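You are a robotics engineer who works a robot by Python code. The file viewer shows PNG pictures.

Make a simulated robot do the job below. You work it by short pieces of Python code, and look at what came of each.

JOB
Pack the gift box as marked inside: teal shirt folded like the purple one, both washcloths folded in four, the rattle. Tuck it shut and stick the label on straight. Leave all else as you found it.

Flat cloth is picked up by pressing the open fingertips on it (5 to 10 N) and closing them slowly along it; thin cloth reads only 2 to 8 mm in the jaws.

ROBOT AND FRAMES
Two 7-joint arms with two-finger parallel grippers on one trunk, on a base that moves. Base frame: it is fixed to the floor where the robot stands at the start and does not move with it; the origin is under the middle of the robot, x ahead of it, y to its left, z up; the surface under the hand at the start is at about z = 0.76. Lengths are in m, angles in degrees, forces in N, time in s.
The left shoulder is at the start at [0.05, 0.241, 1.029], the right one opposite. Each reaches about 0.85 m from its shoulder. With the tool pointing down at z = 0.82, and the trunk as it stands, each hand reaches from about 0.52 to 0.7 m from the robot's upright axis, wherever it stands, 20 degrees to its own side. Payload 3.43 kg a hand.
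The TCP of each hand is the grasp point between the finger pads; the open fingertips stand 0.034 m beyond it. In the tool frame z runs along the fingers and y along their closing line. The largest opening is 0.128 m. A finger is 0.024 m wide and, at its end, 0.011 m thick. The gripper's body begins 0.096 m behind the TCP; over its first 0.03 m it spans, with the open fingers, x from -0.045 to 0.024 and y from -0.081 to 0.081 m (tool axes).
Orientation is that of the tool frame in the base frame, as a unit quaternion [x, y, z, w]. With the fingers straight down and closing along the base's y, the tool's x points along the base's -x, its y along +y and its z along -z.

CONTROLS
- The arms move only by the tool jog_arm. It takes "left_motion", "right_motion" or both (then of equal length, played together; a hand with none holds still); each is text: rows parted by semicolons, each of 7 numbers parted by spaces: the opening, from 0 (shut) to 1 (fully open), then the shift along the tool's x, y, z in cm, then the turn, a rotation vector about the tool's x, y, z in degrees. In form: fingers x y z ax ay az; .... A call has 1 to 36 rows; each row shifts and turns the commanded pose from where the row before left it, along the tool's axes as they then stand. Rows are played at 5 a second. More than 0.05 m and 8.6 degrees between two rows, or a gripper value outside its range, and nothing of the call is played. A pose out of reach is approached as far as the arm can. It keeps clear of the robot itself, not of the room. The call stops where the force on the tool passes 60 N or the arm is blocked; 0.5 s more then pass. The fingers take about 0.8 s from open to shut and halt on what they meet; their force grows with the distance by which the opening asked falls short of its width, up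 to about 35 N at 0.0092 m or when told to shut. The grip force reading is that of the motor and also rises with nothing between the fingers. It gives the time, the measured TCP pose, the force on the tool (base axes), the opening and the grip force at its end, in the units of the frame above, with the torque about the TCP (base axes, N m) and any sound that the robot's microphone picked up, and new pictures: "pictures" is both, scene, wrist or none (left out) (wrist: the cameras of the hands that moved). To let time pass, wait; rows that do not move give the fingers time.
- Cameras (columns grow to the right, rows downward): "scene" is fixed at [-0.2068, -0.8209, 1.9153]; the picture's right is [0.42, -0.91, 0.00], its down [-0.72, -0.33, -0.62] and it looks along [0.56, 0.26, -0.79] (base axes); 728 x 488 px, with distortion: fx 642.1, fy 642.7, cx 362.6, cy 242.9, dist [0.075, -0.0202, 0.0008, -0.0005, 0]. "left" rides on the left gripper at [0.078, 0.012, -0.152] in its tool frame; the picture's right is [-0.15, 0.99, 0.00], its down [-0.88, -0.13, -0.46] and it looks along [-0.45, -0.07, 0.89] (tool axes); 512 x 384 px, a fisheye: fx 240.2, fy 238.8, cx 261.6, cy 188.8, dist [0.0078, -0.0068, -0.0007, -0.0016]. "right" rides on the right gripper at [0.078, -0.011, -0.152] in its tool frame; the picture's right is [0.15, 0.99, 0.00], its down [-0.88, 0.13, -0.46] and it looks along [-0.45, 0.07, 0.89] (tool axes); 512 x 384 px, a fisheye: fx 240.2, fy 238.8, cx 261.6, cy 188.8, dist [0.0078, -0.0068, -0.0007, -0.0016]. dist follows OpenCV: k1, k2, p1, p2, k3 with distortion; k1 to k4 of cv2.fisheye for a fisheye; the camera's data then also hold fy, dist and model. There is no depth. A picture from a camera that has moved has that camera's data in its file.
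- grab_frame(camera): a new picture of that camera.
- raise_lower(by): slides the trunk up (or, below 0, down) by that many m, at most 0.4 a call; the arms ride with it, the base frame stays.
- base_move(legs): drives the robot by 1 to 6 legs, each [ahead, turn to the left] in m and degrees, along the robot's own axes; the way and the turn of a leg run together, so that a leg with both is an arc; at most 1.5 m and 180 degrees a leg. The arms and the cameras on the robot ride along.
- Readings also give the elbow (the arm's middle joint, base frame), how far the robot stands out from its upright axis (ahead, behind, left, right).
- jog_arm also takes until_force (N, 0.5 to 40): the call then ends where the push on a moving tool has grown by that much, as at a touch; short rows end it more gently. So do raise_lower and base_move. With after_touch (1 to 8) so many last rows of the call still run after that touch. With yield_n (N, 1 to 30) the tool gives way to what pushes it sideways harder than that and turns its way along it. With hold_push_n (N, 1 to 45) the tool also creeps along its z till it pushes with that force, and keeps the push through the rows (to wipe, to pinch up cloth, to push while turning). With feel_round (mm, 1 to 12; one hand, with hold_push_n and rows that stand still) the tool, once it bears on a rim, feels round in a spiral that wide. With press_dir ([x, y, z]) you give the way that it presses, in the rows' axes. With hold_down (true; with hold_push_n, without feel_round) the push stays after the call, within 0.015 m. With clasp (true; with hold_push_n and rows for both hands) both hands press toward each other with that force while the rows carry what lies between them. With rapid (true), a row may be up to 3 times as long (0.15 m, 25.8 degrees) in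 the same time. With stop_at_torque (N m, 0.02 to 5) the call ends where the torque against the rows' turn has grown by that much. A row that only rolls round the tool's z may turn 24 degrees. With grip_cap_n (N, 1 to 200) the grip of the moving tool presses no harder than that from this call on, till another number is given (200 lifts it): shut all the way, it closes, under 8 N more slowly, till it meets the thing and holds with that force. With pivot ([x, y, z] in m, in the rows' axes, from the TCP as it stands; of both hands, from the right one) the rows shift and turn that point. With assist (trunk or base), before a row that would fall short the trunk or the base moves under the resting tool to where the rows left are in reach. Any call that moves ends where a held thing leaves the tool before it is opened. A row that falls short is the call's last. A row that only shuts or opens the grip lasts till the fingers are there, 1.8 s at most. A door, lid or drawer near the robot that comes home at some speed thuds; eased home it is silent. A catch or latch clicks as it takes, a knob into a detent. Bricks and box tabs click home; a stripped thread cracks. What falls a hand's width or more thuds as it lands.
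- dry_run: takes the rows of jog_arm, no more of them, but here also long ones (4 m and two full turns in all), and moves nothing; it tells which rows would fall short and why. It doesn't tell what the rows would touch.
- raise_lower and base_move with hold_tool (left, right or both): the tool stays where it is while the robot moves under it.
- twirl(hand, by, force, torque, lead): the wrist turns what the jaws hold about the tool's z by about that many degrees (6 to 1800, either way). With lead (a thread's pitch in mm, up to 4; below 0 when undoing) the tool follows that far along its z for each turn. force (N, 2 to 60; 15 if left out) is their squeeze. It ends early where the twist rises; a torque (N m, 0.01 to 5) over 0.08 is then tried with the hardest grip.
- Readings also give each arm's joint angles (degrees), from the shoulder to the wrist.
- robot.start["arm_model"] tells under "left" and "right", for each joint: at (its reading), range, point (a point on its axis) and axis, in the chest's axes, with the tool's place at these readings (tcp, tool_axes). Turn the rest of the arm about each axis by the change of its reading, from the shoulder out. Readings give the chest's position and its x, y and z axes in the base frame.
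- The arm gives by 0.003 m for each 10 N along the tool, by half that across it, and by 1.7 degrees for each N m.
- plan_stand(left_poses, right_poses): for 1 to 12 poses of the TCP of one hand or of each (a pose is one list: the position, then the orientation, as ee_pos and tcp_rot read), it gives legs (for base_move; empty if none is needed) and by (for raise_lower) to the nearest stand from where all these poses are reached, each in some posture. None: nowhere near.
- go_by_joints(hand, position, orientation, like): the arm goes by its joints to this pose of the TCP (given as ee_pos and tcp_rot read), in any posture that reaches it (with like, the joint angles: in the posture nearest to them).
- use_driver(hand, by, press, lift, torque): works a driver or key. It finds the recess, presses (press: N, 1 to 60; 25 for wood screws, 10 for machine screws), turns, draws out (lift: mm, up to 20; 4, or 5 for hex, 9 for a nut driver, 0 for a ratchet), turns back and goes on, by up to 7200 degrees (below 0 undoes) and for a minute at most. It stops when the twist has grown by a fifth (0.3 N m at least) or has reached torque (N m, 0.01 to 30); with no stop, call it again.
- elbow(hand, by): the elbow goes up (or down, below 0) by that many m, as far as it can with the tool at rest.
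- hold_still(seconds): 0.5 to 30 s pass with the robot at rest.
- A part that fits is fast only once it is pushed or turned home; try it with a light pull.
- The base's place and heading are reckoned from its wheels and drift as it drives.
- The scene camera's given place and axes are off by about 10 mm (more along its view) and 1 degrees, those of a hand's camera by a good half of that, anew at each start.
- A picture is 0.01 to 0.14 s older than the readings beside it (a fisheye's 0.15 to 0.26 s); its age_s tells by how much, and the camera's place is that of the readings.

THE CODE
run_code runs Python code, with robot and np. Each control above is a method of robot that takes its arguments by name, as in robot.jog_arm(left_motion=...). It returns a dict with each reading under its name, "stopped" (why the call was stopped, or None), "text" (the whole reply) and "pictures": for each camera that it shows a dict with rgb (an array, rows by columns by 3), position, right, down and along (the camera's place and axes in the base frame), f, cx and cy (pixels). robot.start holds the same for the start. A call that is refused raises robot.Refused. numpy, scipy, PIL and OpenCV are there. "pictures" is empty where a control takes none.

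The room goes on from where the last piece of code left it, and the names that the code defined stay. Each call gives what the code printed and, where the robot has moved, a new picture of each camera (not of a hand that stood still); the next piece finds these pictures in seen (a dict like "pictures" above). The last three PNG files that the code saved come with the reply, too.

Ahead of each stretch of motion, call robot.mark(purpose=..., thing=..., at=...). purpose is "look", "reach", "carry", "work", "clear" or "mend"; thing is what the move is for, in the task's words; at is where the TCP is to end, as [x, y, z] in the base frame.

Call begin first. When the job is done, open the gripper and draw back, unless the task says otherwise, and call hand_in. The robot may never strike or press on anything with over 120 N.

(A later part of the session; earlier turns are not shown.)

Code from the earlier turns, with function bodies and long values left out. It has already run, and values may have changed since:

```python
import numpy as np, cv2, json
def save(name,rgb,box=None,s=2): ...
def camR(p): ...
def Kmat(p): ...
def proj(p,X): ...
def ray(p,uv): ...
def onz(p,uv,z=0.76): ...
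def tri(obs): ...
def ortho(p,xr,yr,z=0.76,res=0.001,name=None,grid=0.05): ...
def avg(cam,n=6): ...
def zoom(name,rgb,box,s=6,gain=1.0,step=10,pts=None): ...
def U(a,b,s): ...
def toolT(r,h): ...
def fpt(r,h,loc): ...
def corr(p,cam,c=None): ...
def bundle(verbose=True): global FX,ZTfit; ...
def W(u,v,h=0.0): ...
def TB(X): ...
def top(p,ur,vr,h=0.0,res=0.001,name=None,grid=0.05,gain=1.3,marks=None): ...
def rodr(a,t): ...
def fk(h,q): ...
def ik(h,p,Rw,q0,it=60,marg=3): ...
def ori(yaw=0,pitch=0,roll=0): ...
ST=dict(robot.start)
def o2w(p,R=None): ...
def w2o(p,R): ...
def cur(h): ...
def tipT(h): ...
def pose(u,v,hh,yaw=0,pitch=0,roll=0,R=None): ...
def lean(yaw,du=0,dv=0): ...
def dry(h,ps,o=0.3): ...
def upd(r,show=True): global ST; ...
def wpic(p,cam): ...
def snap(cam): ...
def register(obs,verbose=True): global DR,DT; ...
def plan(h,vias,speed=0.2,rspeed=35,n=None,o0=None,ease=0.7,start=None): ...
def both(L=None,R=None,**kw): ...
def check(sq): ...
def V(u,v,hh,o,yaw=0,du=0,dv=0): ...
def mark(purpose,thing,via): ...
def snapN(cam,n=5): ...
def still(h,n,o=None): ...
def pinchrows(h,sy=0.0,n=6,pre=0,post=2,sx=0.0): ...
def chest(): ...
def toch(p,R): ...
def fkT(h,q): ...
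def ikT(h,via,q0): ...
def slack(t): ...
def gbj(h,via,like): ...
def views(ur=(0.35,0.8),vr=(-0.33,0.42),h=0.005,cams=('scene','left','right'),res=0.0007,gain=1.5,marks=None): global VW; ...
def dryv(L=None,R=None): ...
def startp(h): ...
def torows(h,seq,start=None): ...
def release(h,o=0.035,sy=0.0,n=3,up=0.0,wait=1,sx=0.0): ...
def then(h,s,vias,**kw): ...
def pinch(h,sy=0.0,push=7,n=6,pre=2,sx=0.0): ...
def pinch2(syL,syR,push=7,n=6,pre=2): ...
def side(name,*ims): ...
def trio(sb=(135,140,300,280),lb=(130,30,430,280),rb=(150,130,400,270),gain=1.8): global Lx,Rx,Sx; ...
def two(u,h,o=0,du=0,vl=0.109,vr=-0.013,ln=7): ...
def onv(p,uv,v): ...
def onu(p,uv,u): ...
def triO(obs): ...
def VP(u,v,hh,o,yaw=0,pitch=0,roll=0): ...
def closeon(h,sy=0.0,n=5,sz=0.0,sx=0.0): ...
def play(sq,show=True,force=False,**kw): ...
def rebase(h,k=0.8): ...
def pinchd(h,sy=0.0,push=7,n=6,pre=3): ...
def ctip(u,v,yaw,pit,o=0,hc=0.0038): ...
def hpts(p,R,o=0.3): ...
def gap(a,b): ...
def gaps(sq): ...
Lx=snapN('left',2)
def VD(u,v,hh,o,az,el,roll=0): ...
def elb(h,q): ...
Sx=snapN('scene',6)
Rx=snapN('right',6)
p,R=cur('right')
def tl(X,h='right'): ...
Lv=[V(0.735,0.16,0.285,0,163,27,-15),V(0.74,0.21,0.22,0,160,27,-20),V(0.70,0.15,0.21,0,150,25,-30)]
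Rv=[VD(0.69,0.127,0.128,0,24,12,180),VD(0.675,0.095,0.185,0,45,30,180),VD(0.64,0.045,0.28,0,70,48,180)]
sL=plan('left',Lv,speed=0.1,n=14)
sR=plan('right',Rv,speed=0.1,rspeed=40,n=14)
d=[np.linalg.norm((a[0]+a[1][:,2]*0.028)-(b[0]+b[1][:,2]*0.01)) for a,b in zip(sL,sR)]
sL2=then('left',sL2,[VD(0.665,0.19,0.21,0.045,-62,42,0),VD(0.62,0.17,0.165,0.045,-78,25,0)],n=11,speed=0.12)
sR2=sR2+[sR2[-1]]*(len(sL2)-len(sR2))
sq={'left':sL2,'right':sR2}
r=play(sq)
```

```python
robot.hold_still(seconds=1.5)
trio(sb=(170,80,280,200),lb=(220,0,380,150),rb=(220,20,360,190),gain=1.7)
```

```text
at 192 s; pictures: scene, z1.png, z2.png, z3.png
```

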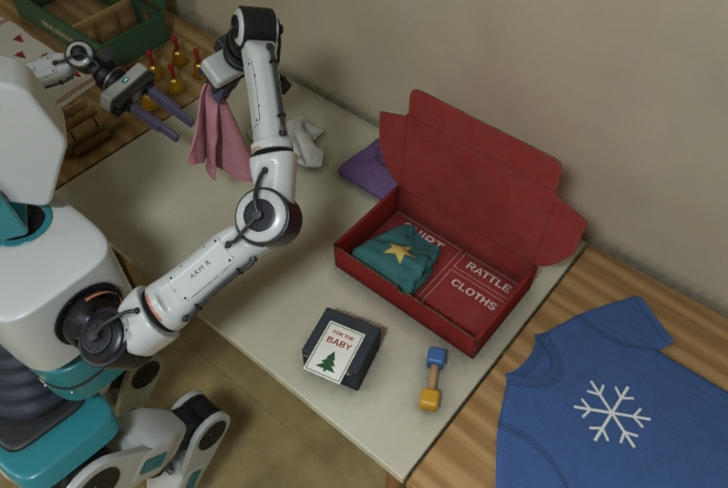

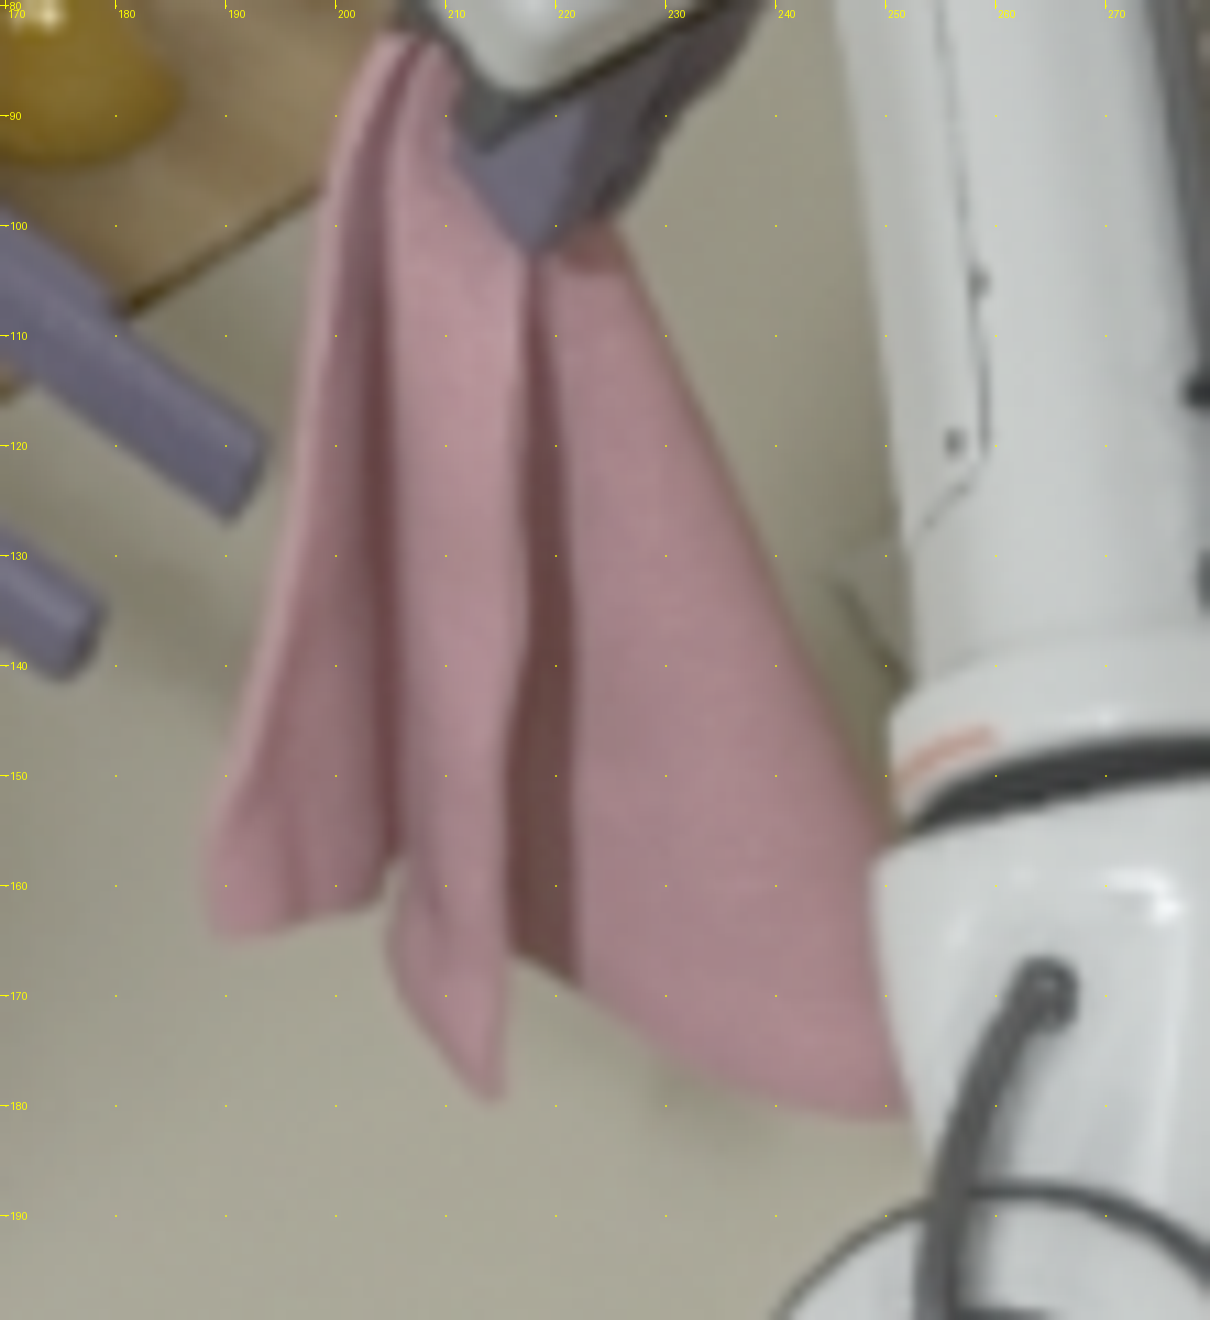

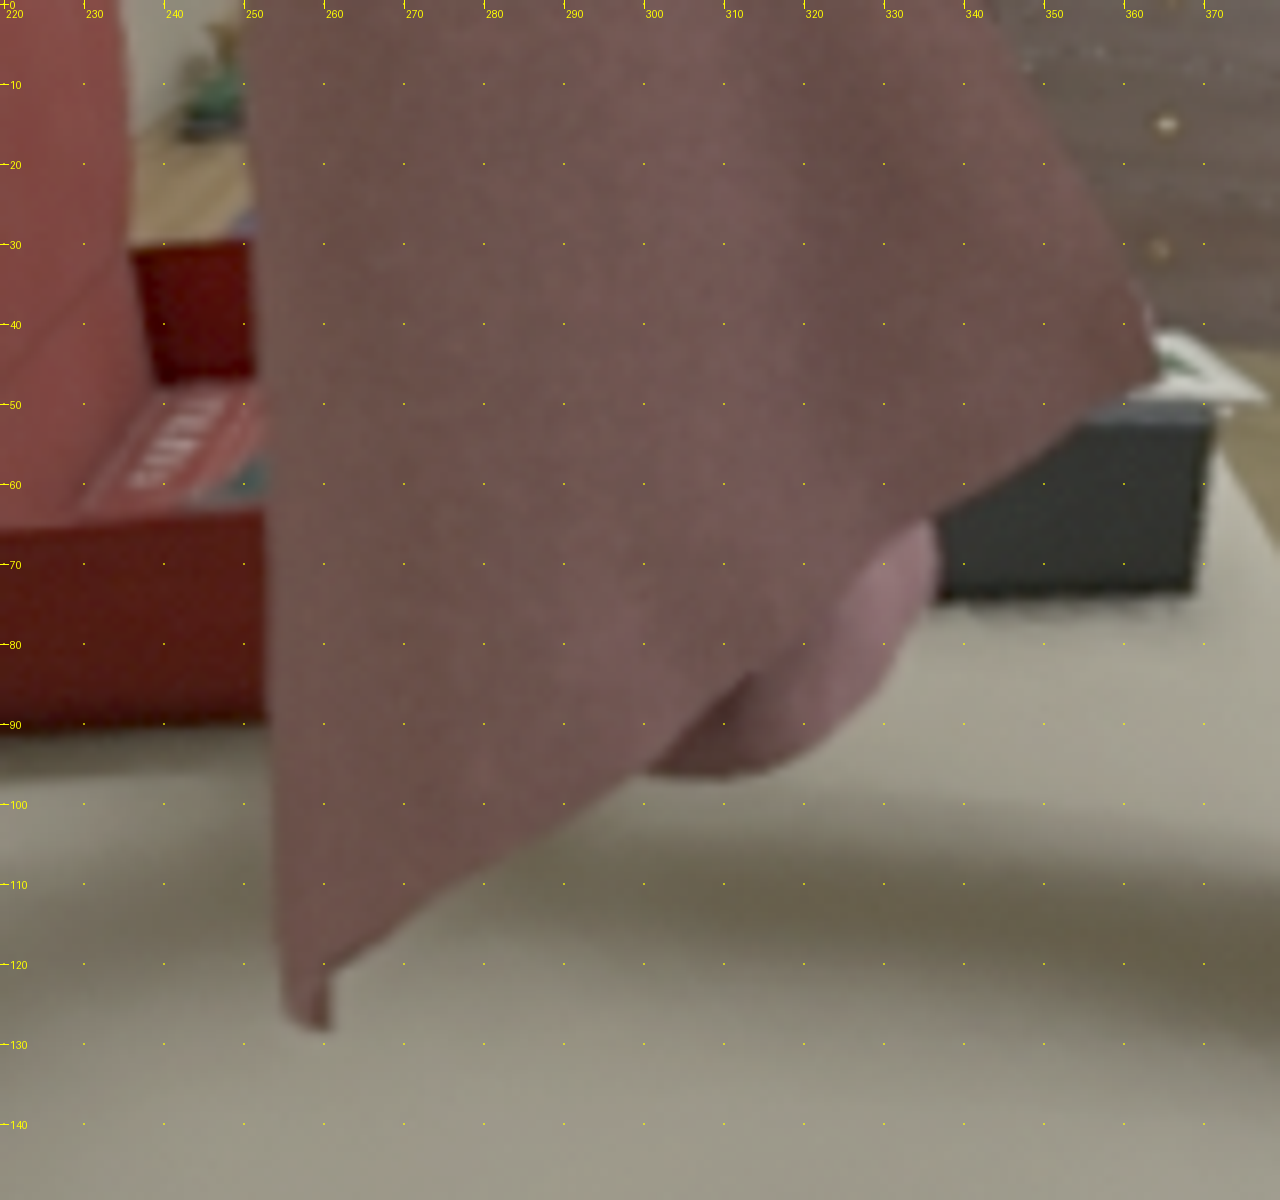

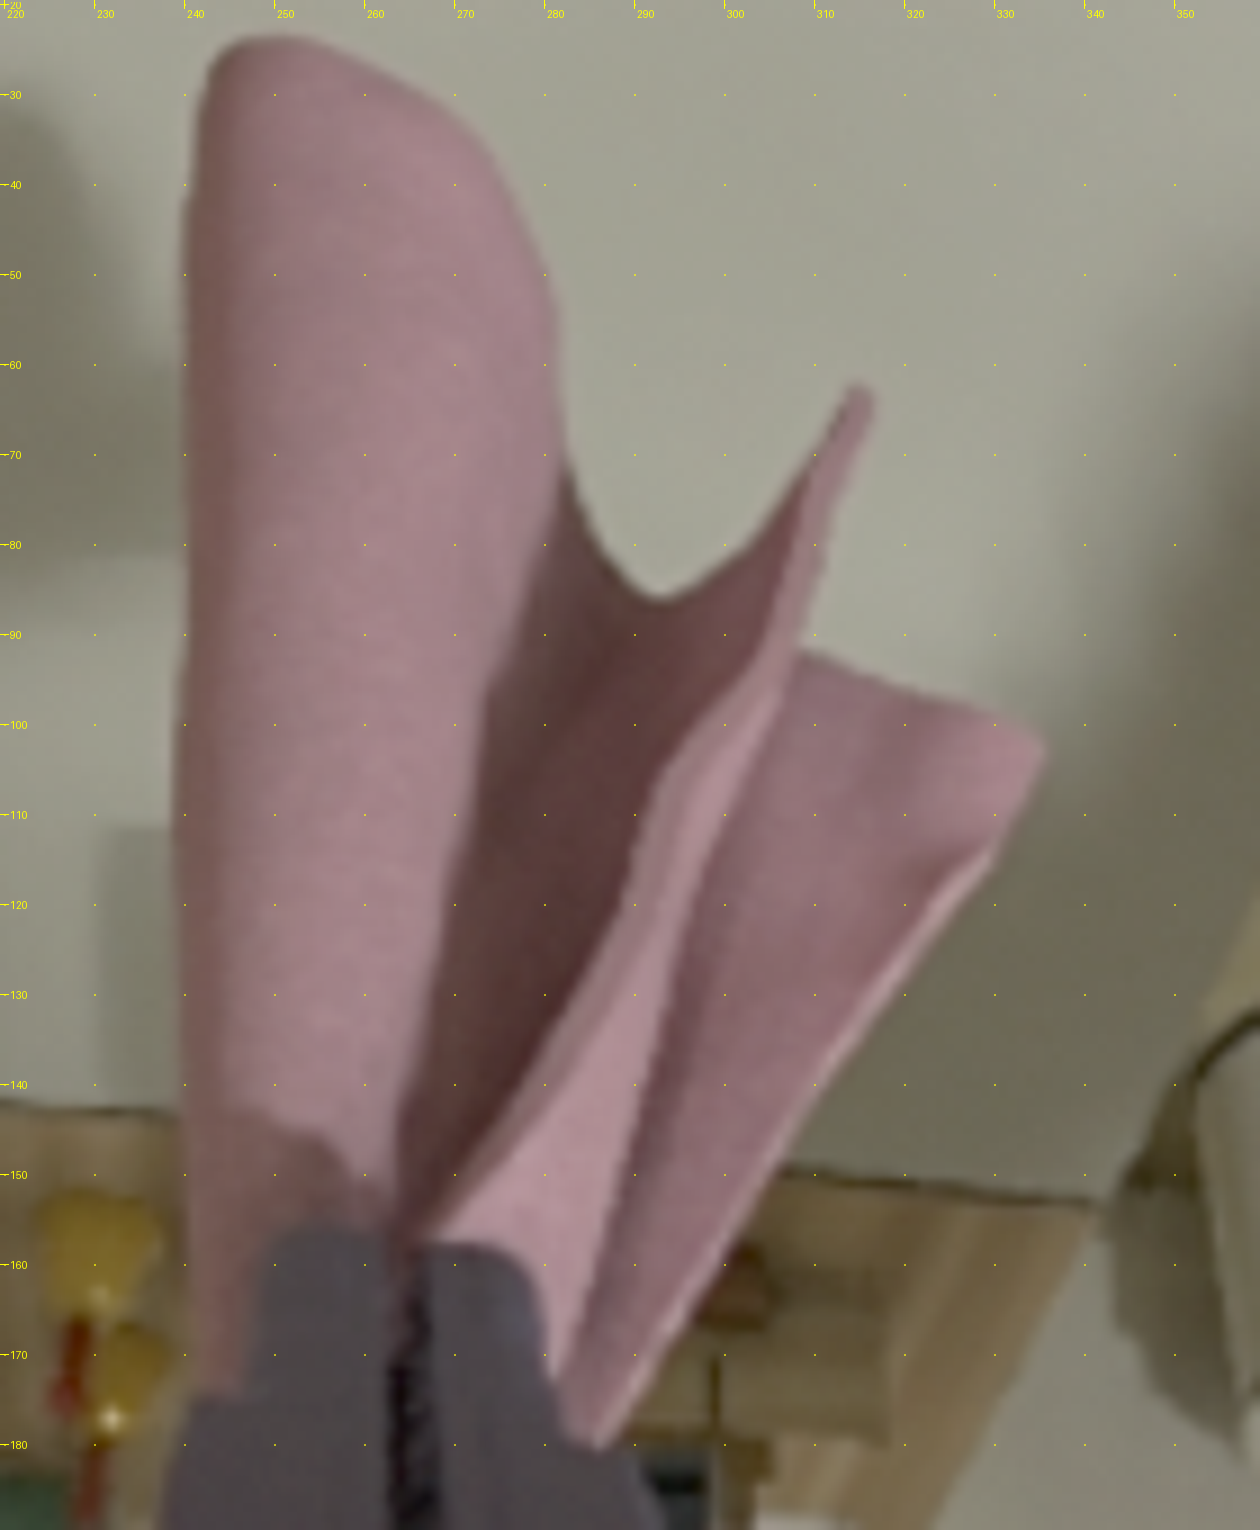

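```python
def T3(*o):
    X,e=tri(list(o)); print(TB(X).round(4).ravel(),np.round(e,1)); return TB(X).ravel()
print('outer corner'); C2=T3((Sx,(189,165)),(Lx,(364,46)),(Rx,(335.5,102)))
print('inner corner'); C4=T3((Sx,(214.5,180)),(Rx,(315,62.5)))
def epi(pa,uva,pb,curve):
    "point on curve (polyline in pb) matching uva"
    c=np.array(curve,float); t=np.linspace(0,len(c)-1,200); cc=np.c_[np.interp(t,range(len(c)),c[:,0]),np.interp(t,range(len(c)),c[:,1])]
    best=min(((sum(tri([(pa,uva),(pb,tuple(q))])[1]),tuple(q)) for q in cc[::2]))
    X,e=tri([(pa,uva),(pb,best[1])]); print(uva,np.round(best[1],1),TB(X).round(4).ravel(),np.round(e,1)); return TB(X).ravel()
low=[(364,46),(354,52),(333,64),(320,79),(300,96),(280,108),(261,121)]
for uv in((325,98),(316,94.5),(308,91.5)): epi(Rx,uv,Lx,low)
up=[(364,46),(361,35),(352,17),(343,0)]
for uv in((330,114),(322,125),(315,134)): epi(Rx,uv,Lx,up)
print('tip'); T3((Lx,(259,128)),(Rx,(243,60)))
```

```text
outer corner
[0.521  0.0241 0.2238] [1.3 2.1 0.4]
inner corner
[ 0.5507 -0.0018  0.1712] [0.3 0.4]
(325, 98) [353.5  52.3] [0.5349 0.026  0.2166] [0.  0.1]
(316, 94.5) [343.3  58.1] [0.5463 0.0279 0.2092] [0.2 0.2]
(308, 91.5) [333.2  63.9] [0.5572 0.0299 0.2021] [0.1 0.1]
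(330, 114) [361.   35.1] [0.5291 0.0328 0.2402] [0.2 0.3]
(322, 125) [350.7  14.6] [0.5412 0.0335 0.2621] [0. 0.]
(315, 134) [3.431e+02 3.000e-01] [0.55   0.0357 0.2772] [0.6 0.7]
tip
[0.655  0.0399 0.1139] [3.3 2.7]
at 192 s; pictures: none, as the robot has not moved
```

```python
Rv=[VD(0.70,0.0,0.34,0,40,55,180)]
Lv=[VD(0.615,0.165,0.20,0.04,-58,26,0),VD(0.615,0.112,0.228,0.036,-36,27,0)]
sq=both(Lv,Rv,speed=0.08,rspeed=22,ease=1.5); print(gaps(sq),len(sq['left']),check(sq))
mark('reach','pink washcloth, second corner',Lv[-1])
r=play(sq)
robot.hold_still(seconds=1.0)
trio(sb=(170,70,290,190),lb=(180,40,340,200),rb=(220,20,380,190),gain=1.7)
```

```text
0.15 14 every row is in reach
t 195.5 stopped None {}
   left tip [0.614  0.1114 0.2277] open 0.0364 F [ 0.4  0.1 -0.3] err mm [-1.  -0.6 -0.2] deg 0.28 rows 14 q [93.0, 65.0, -73.0, 136.0, -117.0, 54.0, 48.0]
   right tip [0.7006 0.0008 0.3402] open 0.0027 F [-0.1  0.2  0.1] err mm [0.6 0.7 0.1] deg 0.42 rows 14 q [127.0, 20.0, -92.0, 70.0, 112.0, -77.0, 14.0]
at 197 s; pictures: scene, right, left, z1.png, z2.png, z3.png
```

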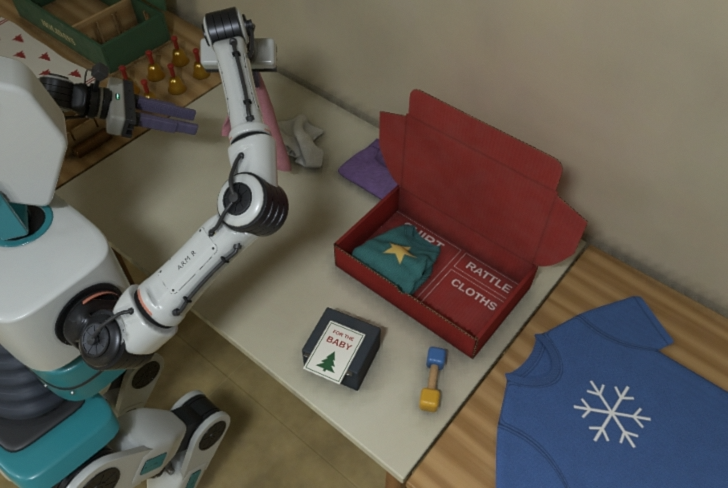

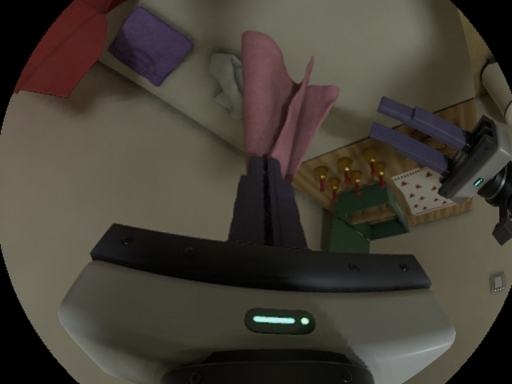

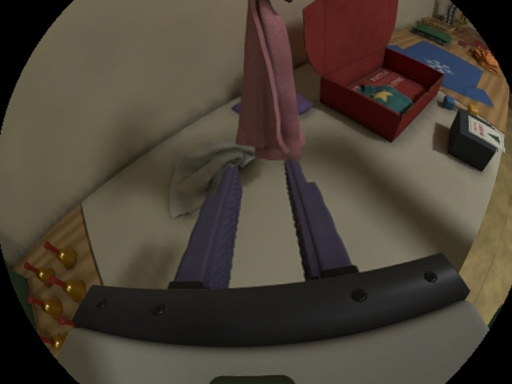

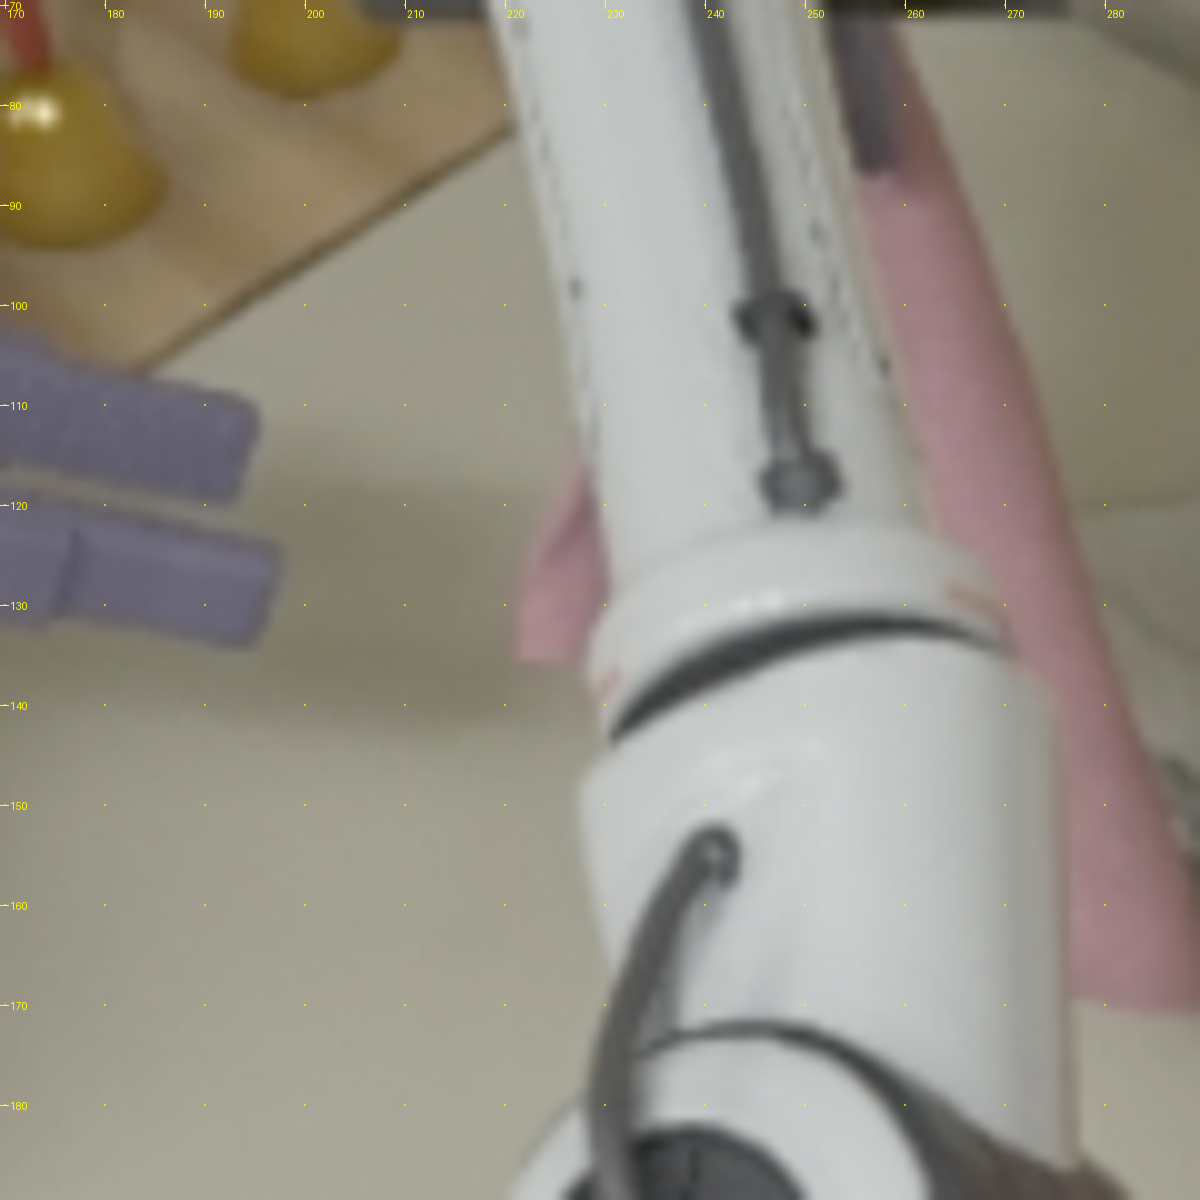

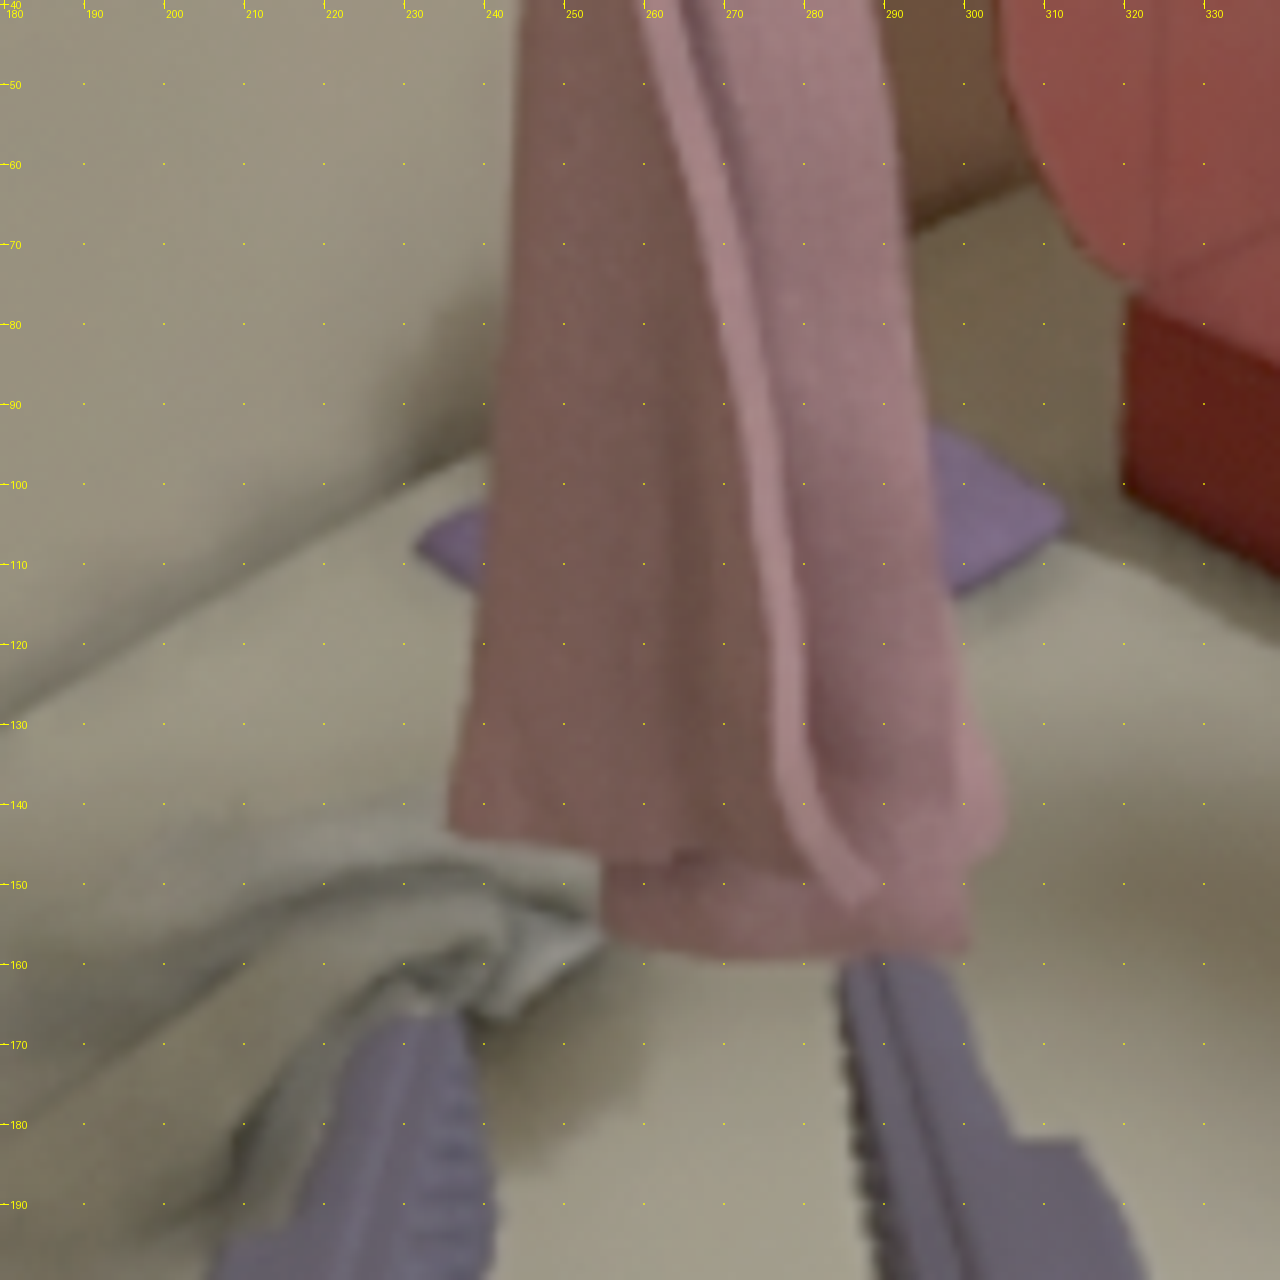

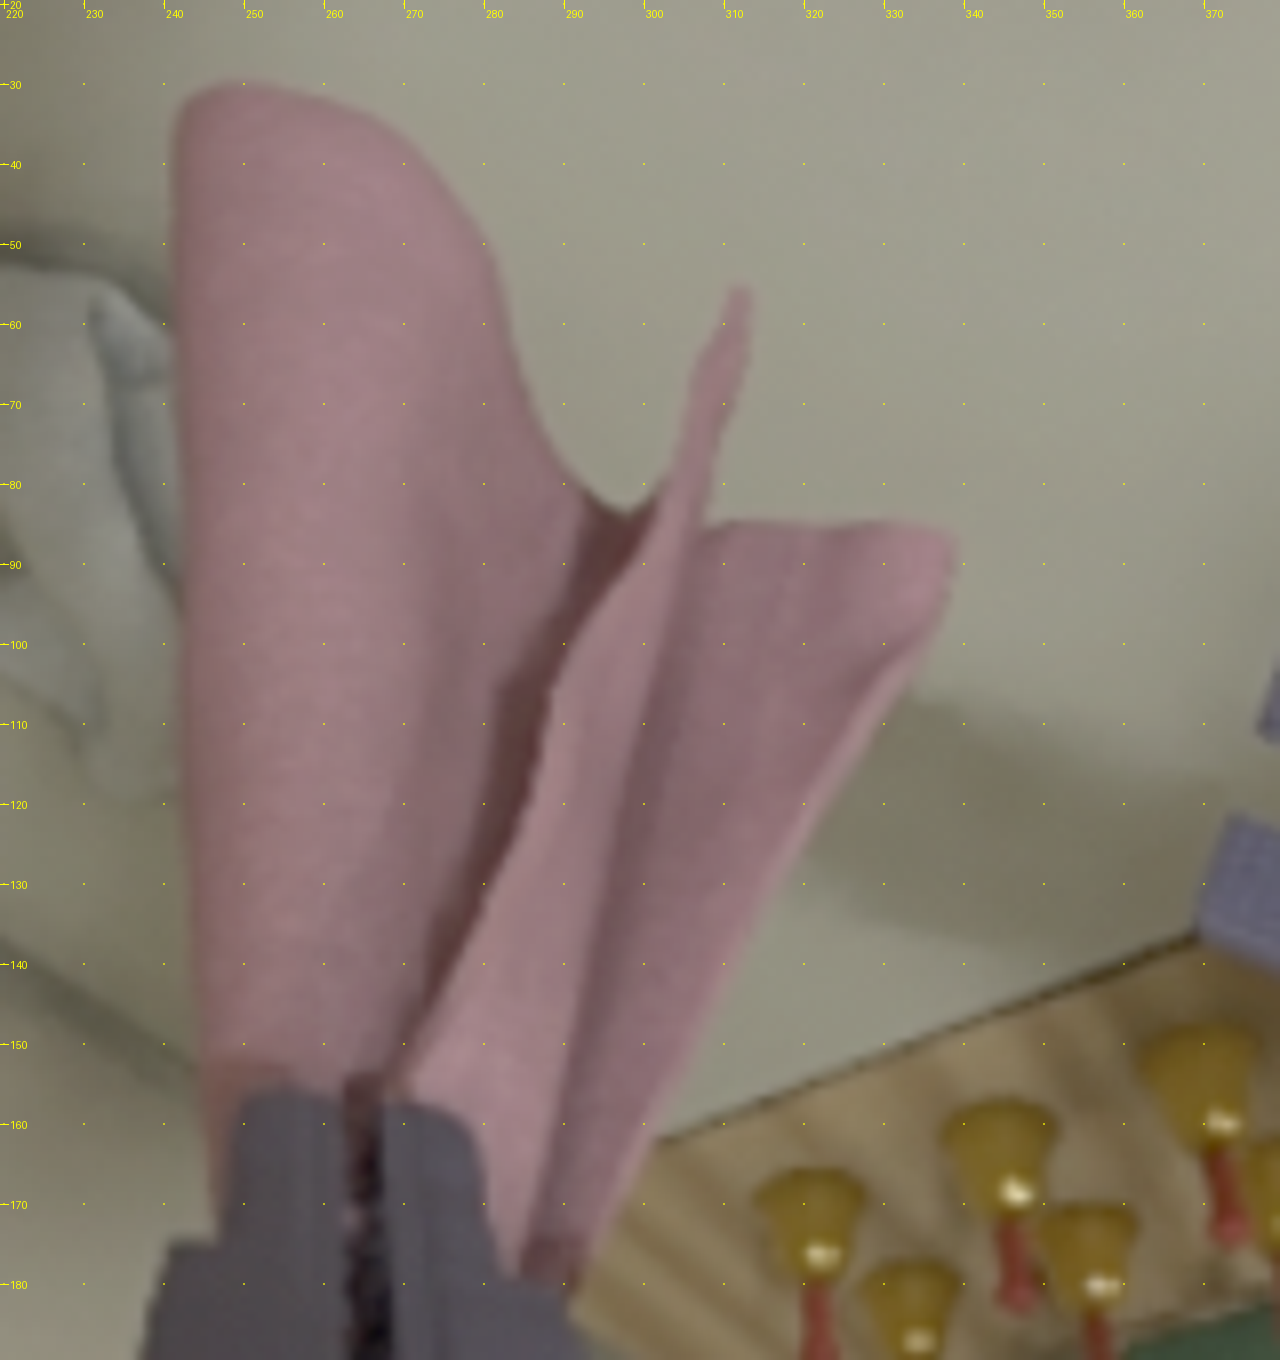

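```python
C2=T3((Sx,(221,135.5)),(Lx,(287.5,151.5)),(Rx,(339,86)))
C2b=T3((Lx,(287.5,151.5)),(Rx,(339,86)))
up=[(287,151),(280,142),(278,130),(276,105),(273,80),(268,60),(262,40)]
for uv in((335,100),(326,113),(318,126)): epi(Rx,uv,Lx,up)
low=[(287,152),(280,149),(266,146),(255,147),(236,143)]
for uv in((330,84.5),(320,85),(309,85)): epi(Rx,uv,Lx,low)
print(tl(W(*C2),'left'))
```

```text
[0.639  0.0607 0.2012] [1.6 2.  1.3]
[0.6408 0.0599 0.2015] [0.4 0.3]
(335, 100) [278.6 133.7] [0.6505 0.0617 0.2213] [0.1 0.1]
(326, 113) [276.  104.6] [0.661  0.0529 0.2467] [0.1 0.2]
(318, 126) [273.1  80.5] [0.6695 0.0466 0.2678] [0.1 0.1]
(330, 84.5) [283.3 150.4] [0.6513 0.0568 0.1937] [0. 0.]
(320, 85) [276.6 148.3] [0.665  0.0551 0.1864] [0.1 0.1]
(309, 85) [269.2 146.7] [0.6811 0.0532 0.1764] [0. 0.]
[-0.0006  0.0264  0.0566]
at 197 s; pictures: none, as the robot has not moved
```

```python
Lv=[VD(0.628,0.076,0.219,0.03,-27,28,0),VD(0.6625,0.0585,0.2005,0.03,-23,29,0)]
sq=both(Lv,None,speed=0.08,rspeed=22); print(gaps(sq),len(sq['left']),check(sq))
mark('reach','pink washcloth, second corner',Lv[-1])
r=play(sq)
trio(sb=(190,100,250,160),lb=(200,100,330,230),rb=(270,30,390,150),gain=1.7)
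```

```text
0.11 7 every row is in reach
t 198.6 stopped None {}
   left tip [0.6641 0.0586 0.2008] open 0.0302 F [ 0.2 -0.5 -0.2] err mm [ 1.5 -0.   0.3] deg 0.23 rows 7 q [93.0, 41.0, -79.0, 128.0, -136.0, 73.0, 70.0]
at 199 s; pictures: scene, left, z1.png, z2.png, z3.png
```

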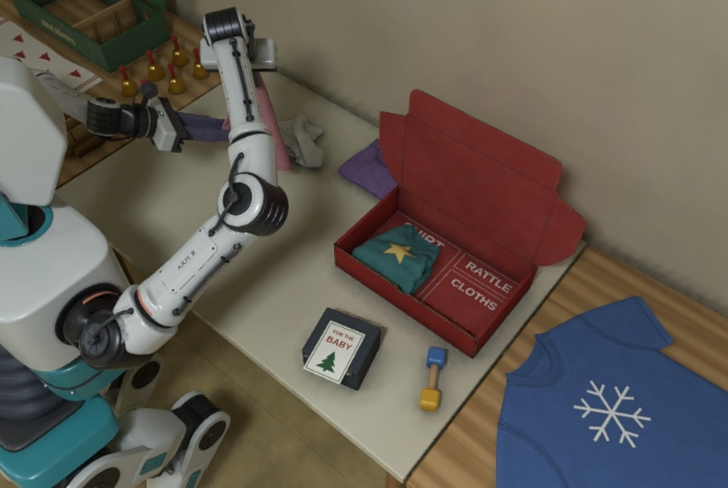

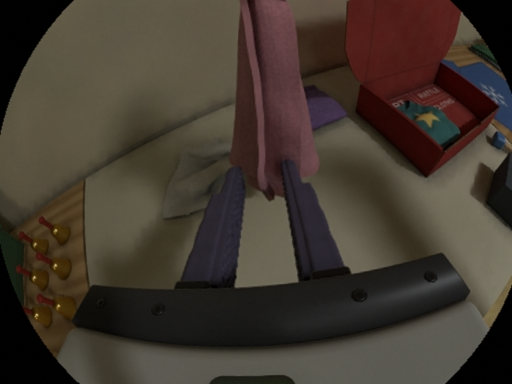

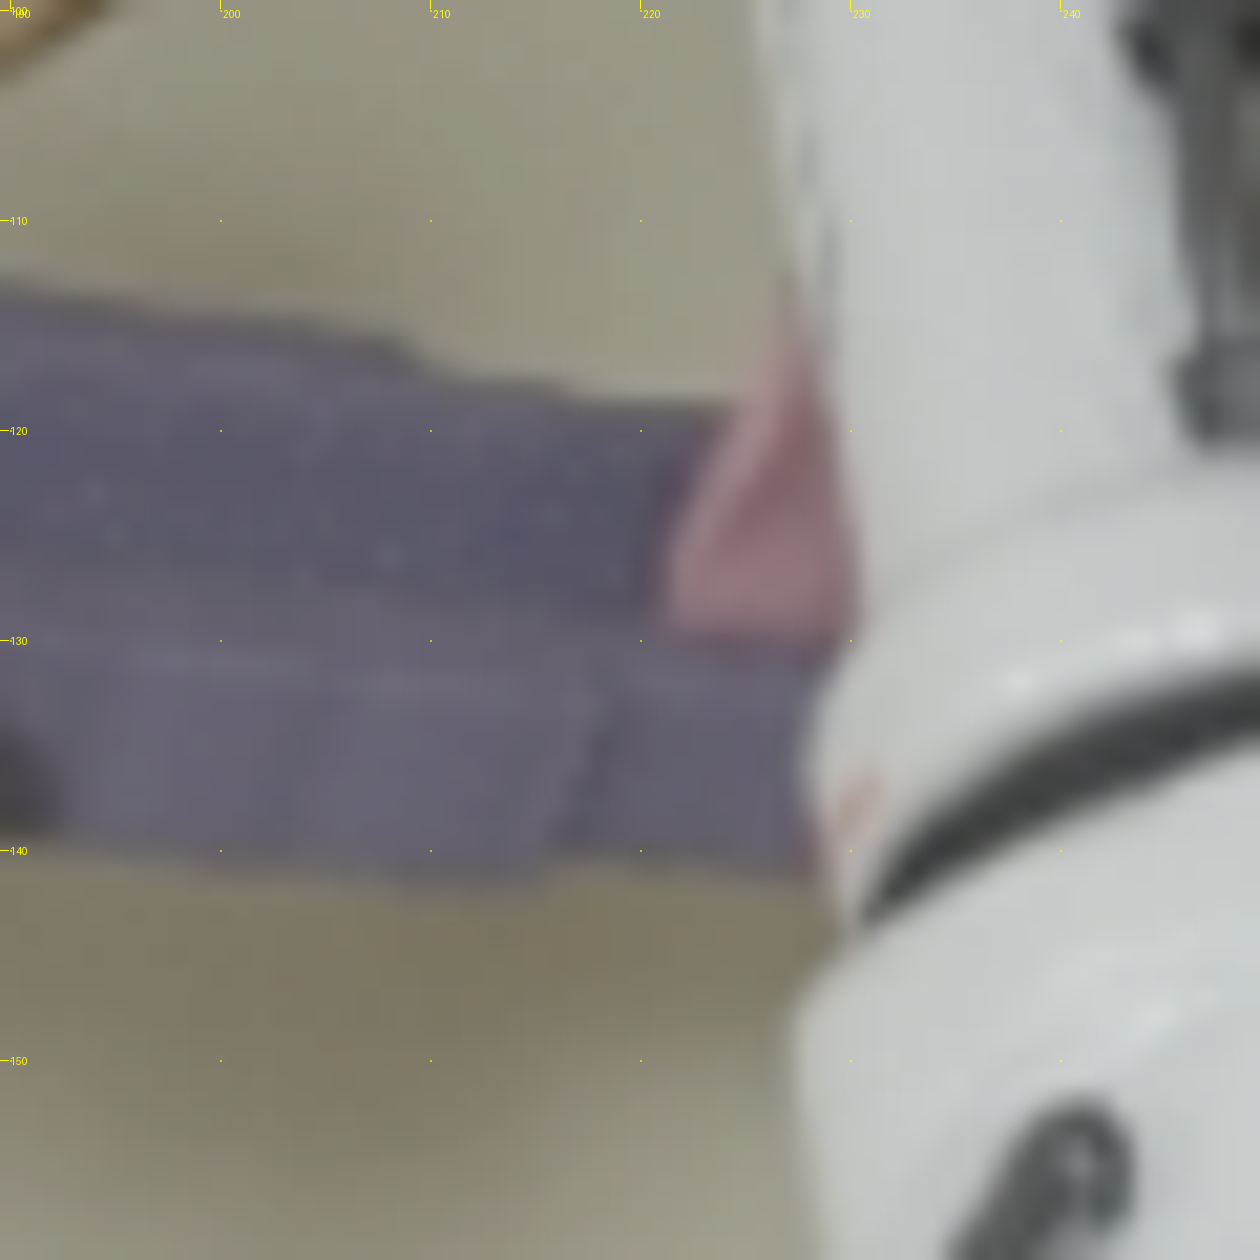

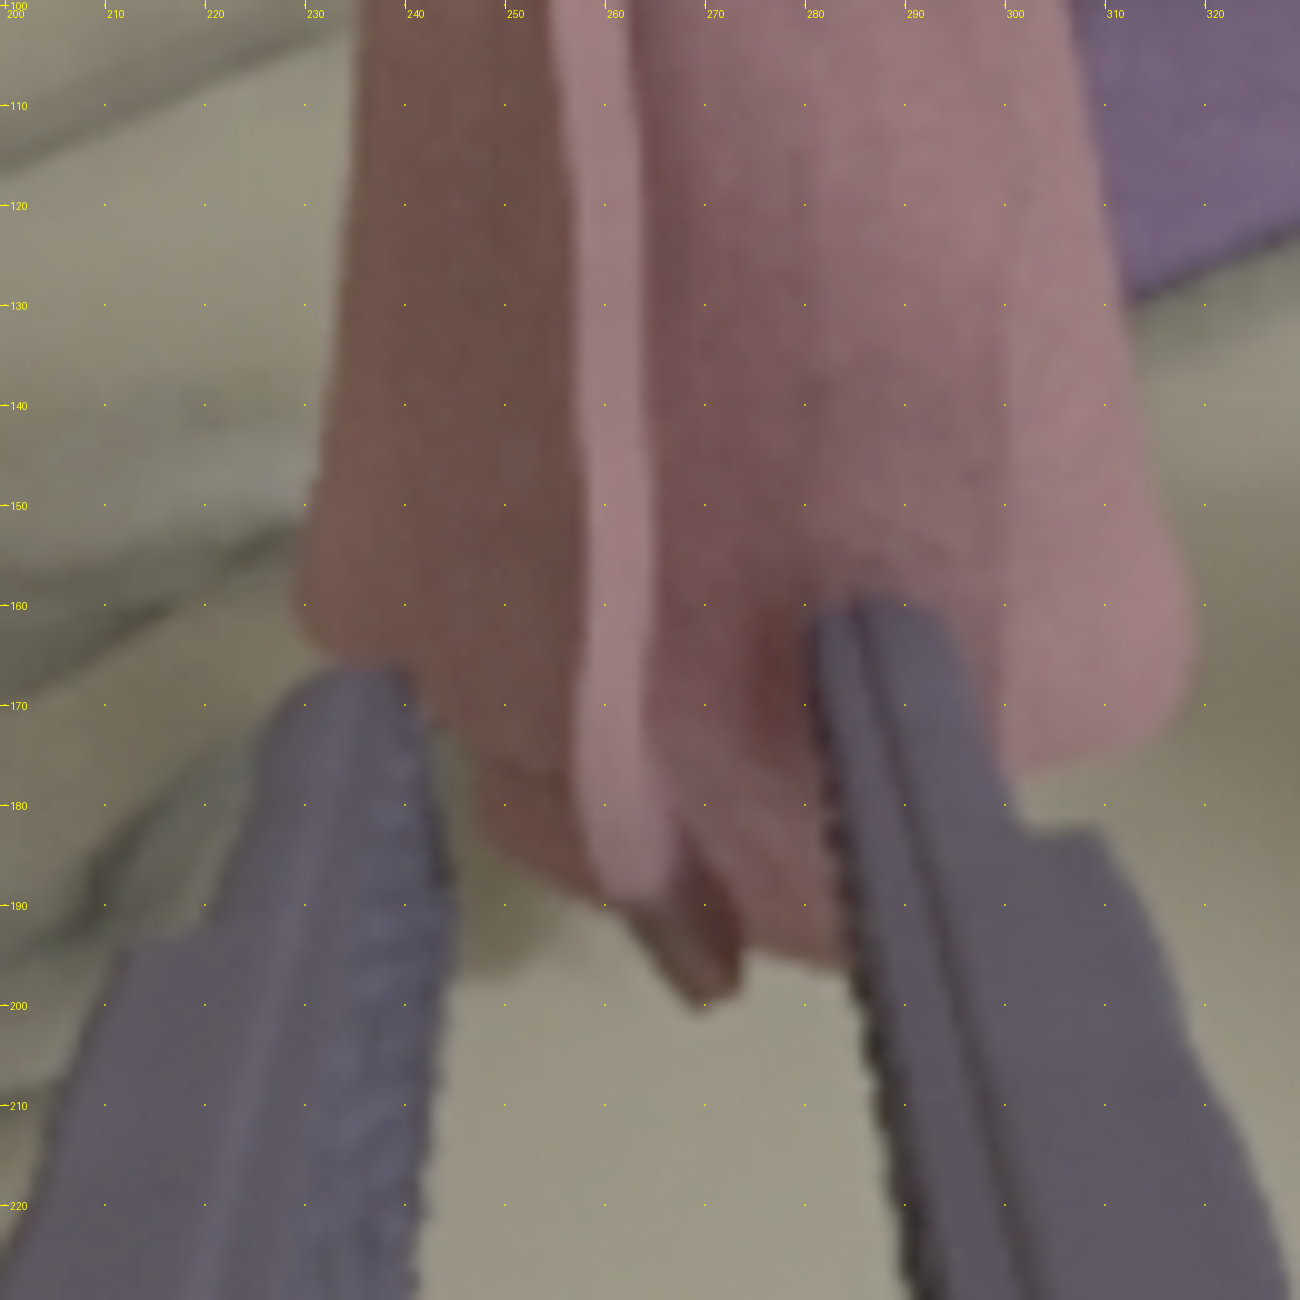

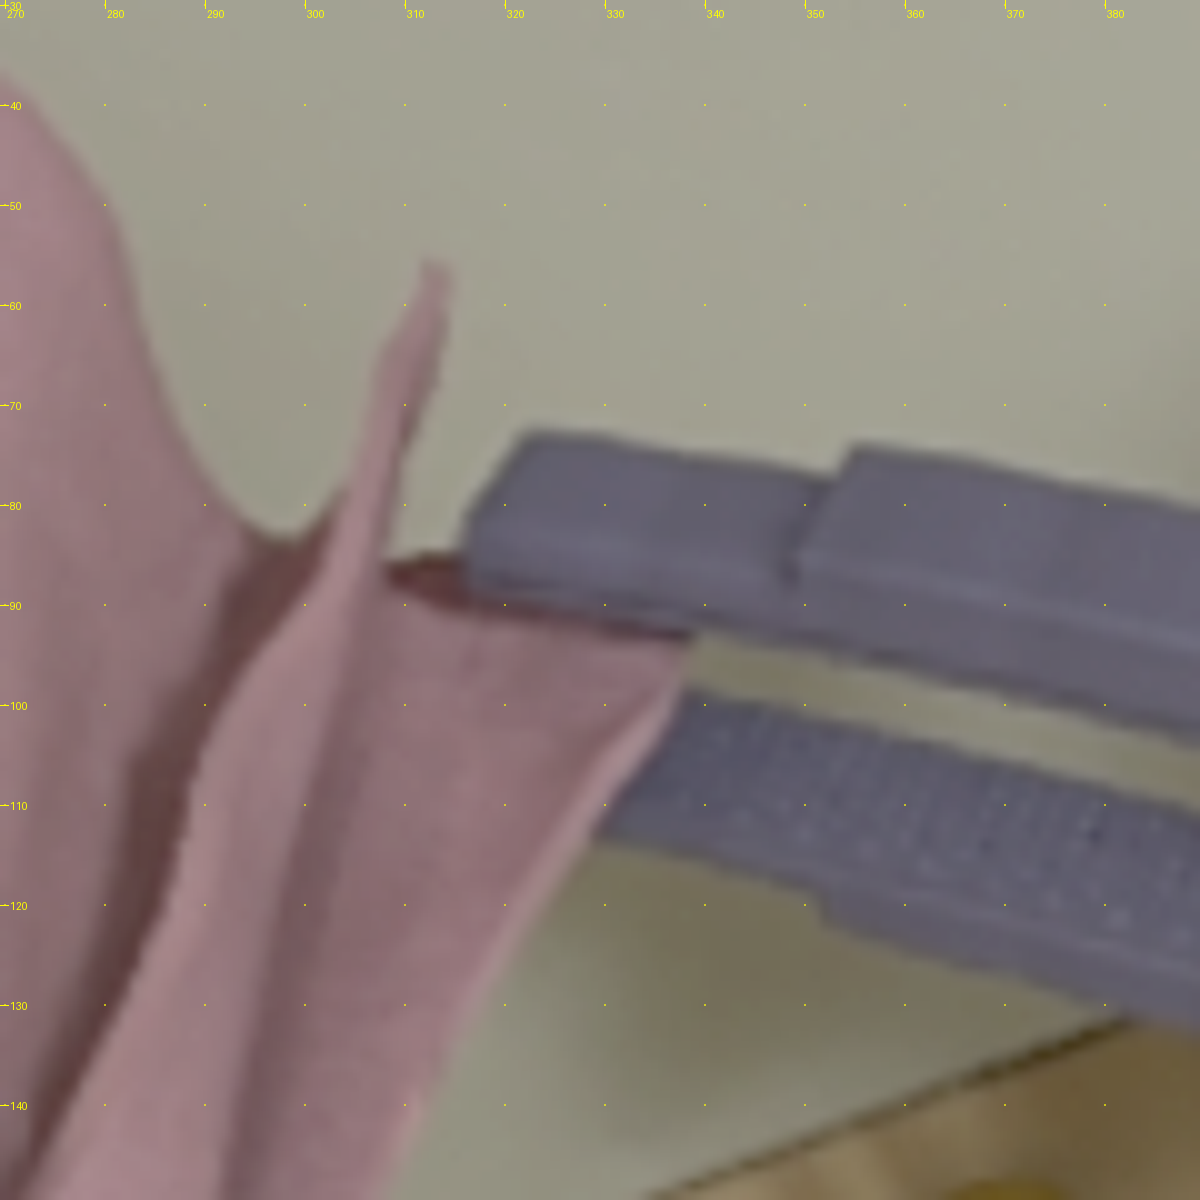

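```python
mark('reach','pink washcloth, second corner',(*cur('left'),0))
r=play({'left':closeon('left',n=2)})
print(ST['left_opening'],ST['left_grasp_force'])
Lv=[VD(0.635,0.085,0.215,0,-35,42,0),V(0.585,0.09,0.255,0,80,22,-16),V(0.56,0.085,0.275,0,90,12,-3)]
Rv=[VD(0.675,-0.035,0.32,0,50,58,180),V(0.60,-0.095,0.285,0,78,16,12),V(0.56,-0.11,0.268,0,90,12,5)]
sq=both(Lv,Rv,speed=0.1,rspeed=30,ease=1.2); print(gaps(sq),len(sq['left']),check(sq))
gL=lambda s:s[0]+s[1]@np.array([0.012,0,0.012]); gR=lambda s:s[0]+s[1]@np.array([-0.012,0,0.008])
print(np.round([np.linalg.norm(gL(a)-gR(b)) for a,b in zip(sq['left'],sq['right'])],3))
Lx=snapN('left',2); zoom('z2.png',Lx['rgb'],(200,100,330,230),6,1.7)
```

```text
t 200.7 stopped None {'left_mean force': [0.02, 0.39, -0.11], 'right_mean force': [-0.17, -0.15, -0.26]}
   left tip [0.664  0.0585 0.201 ] open 0.0032 F [ 0.  -0.5  0.3] err mm [ 0.4 -0.   0.3] deg 0.12 rows 4 q [93.0, 41.0, -79.0, 128.0, -136.0, 73.0, 69.0]
0.0032 34.8
0.069 20 every row is in reach
[0.167 0.167 0.171 0.174 0.173 0.172 0.172 0.172 0.174 0.175 0.177 0.178
 0.179 0.18  0.179 0.179 0.178 0.176 0.175 0.174]
at 201 s; pictures: scene, left, z2.png
```

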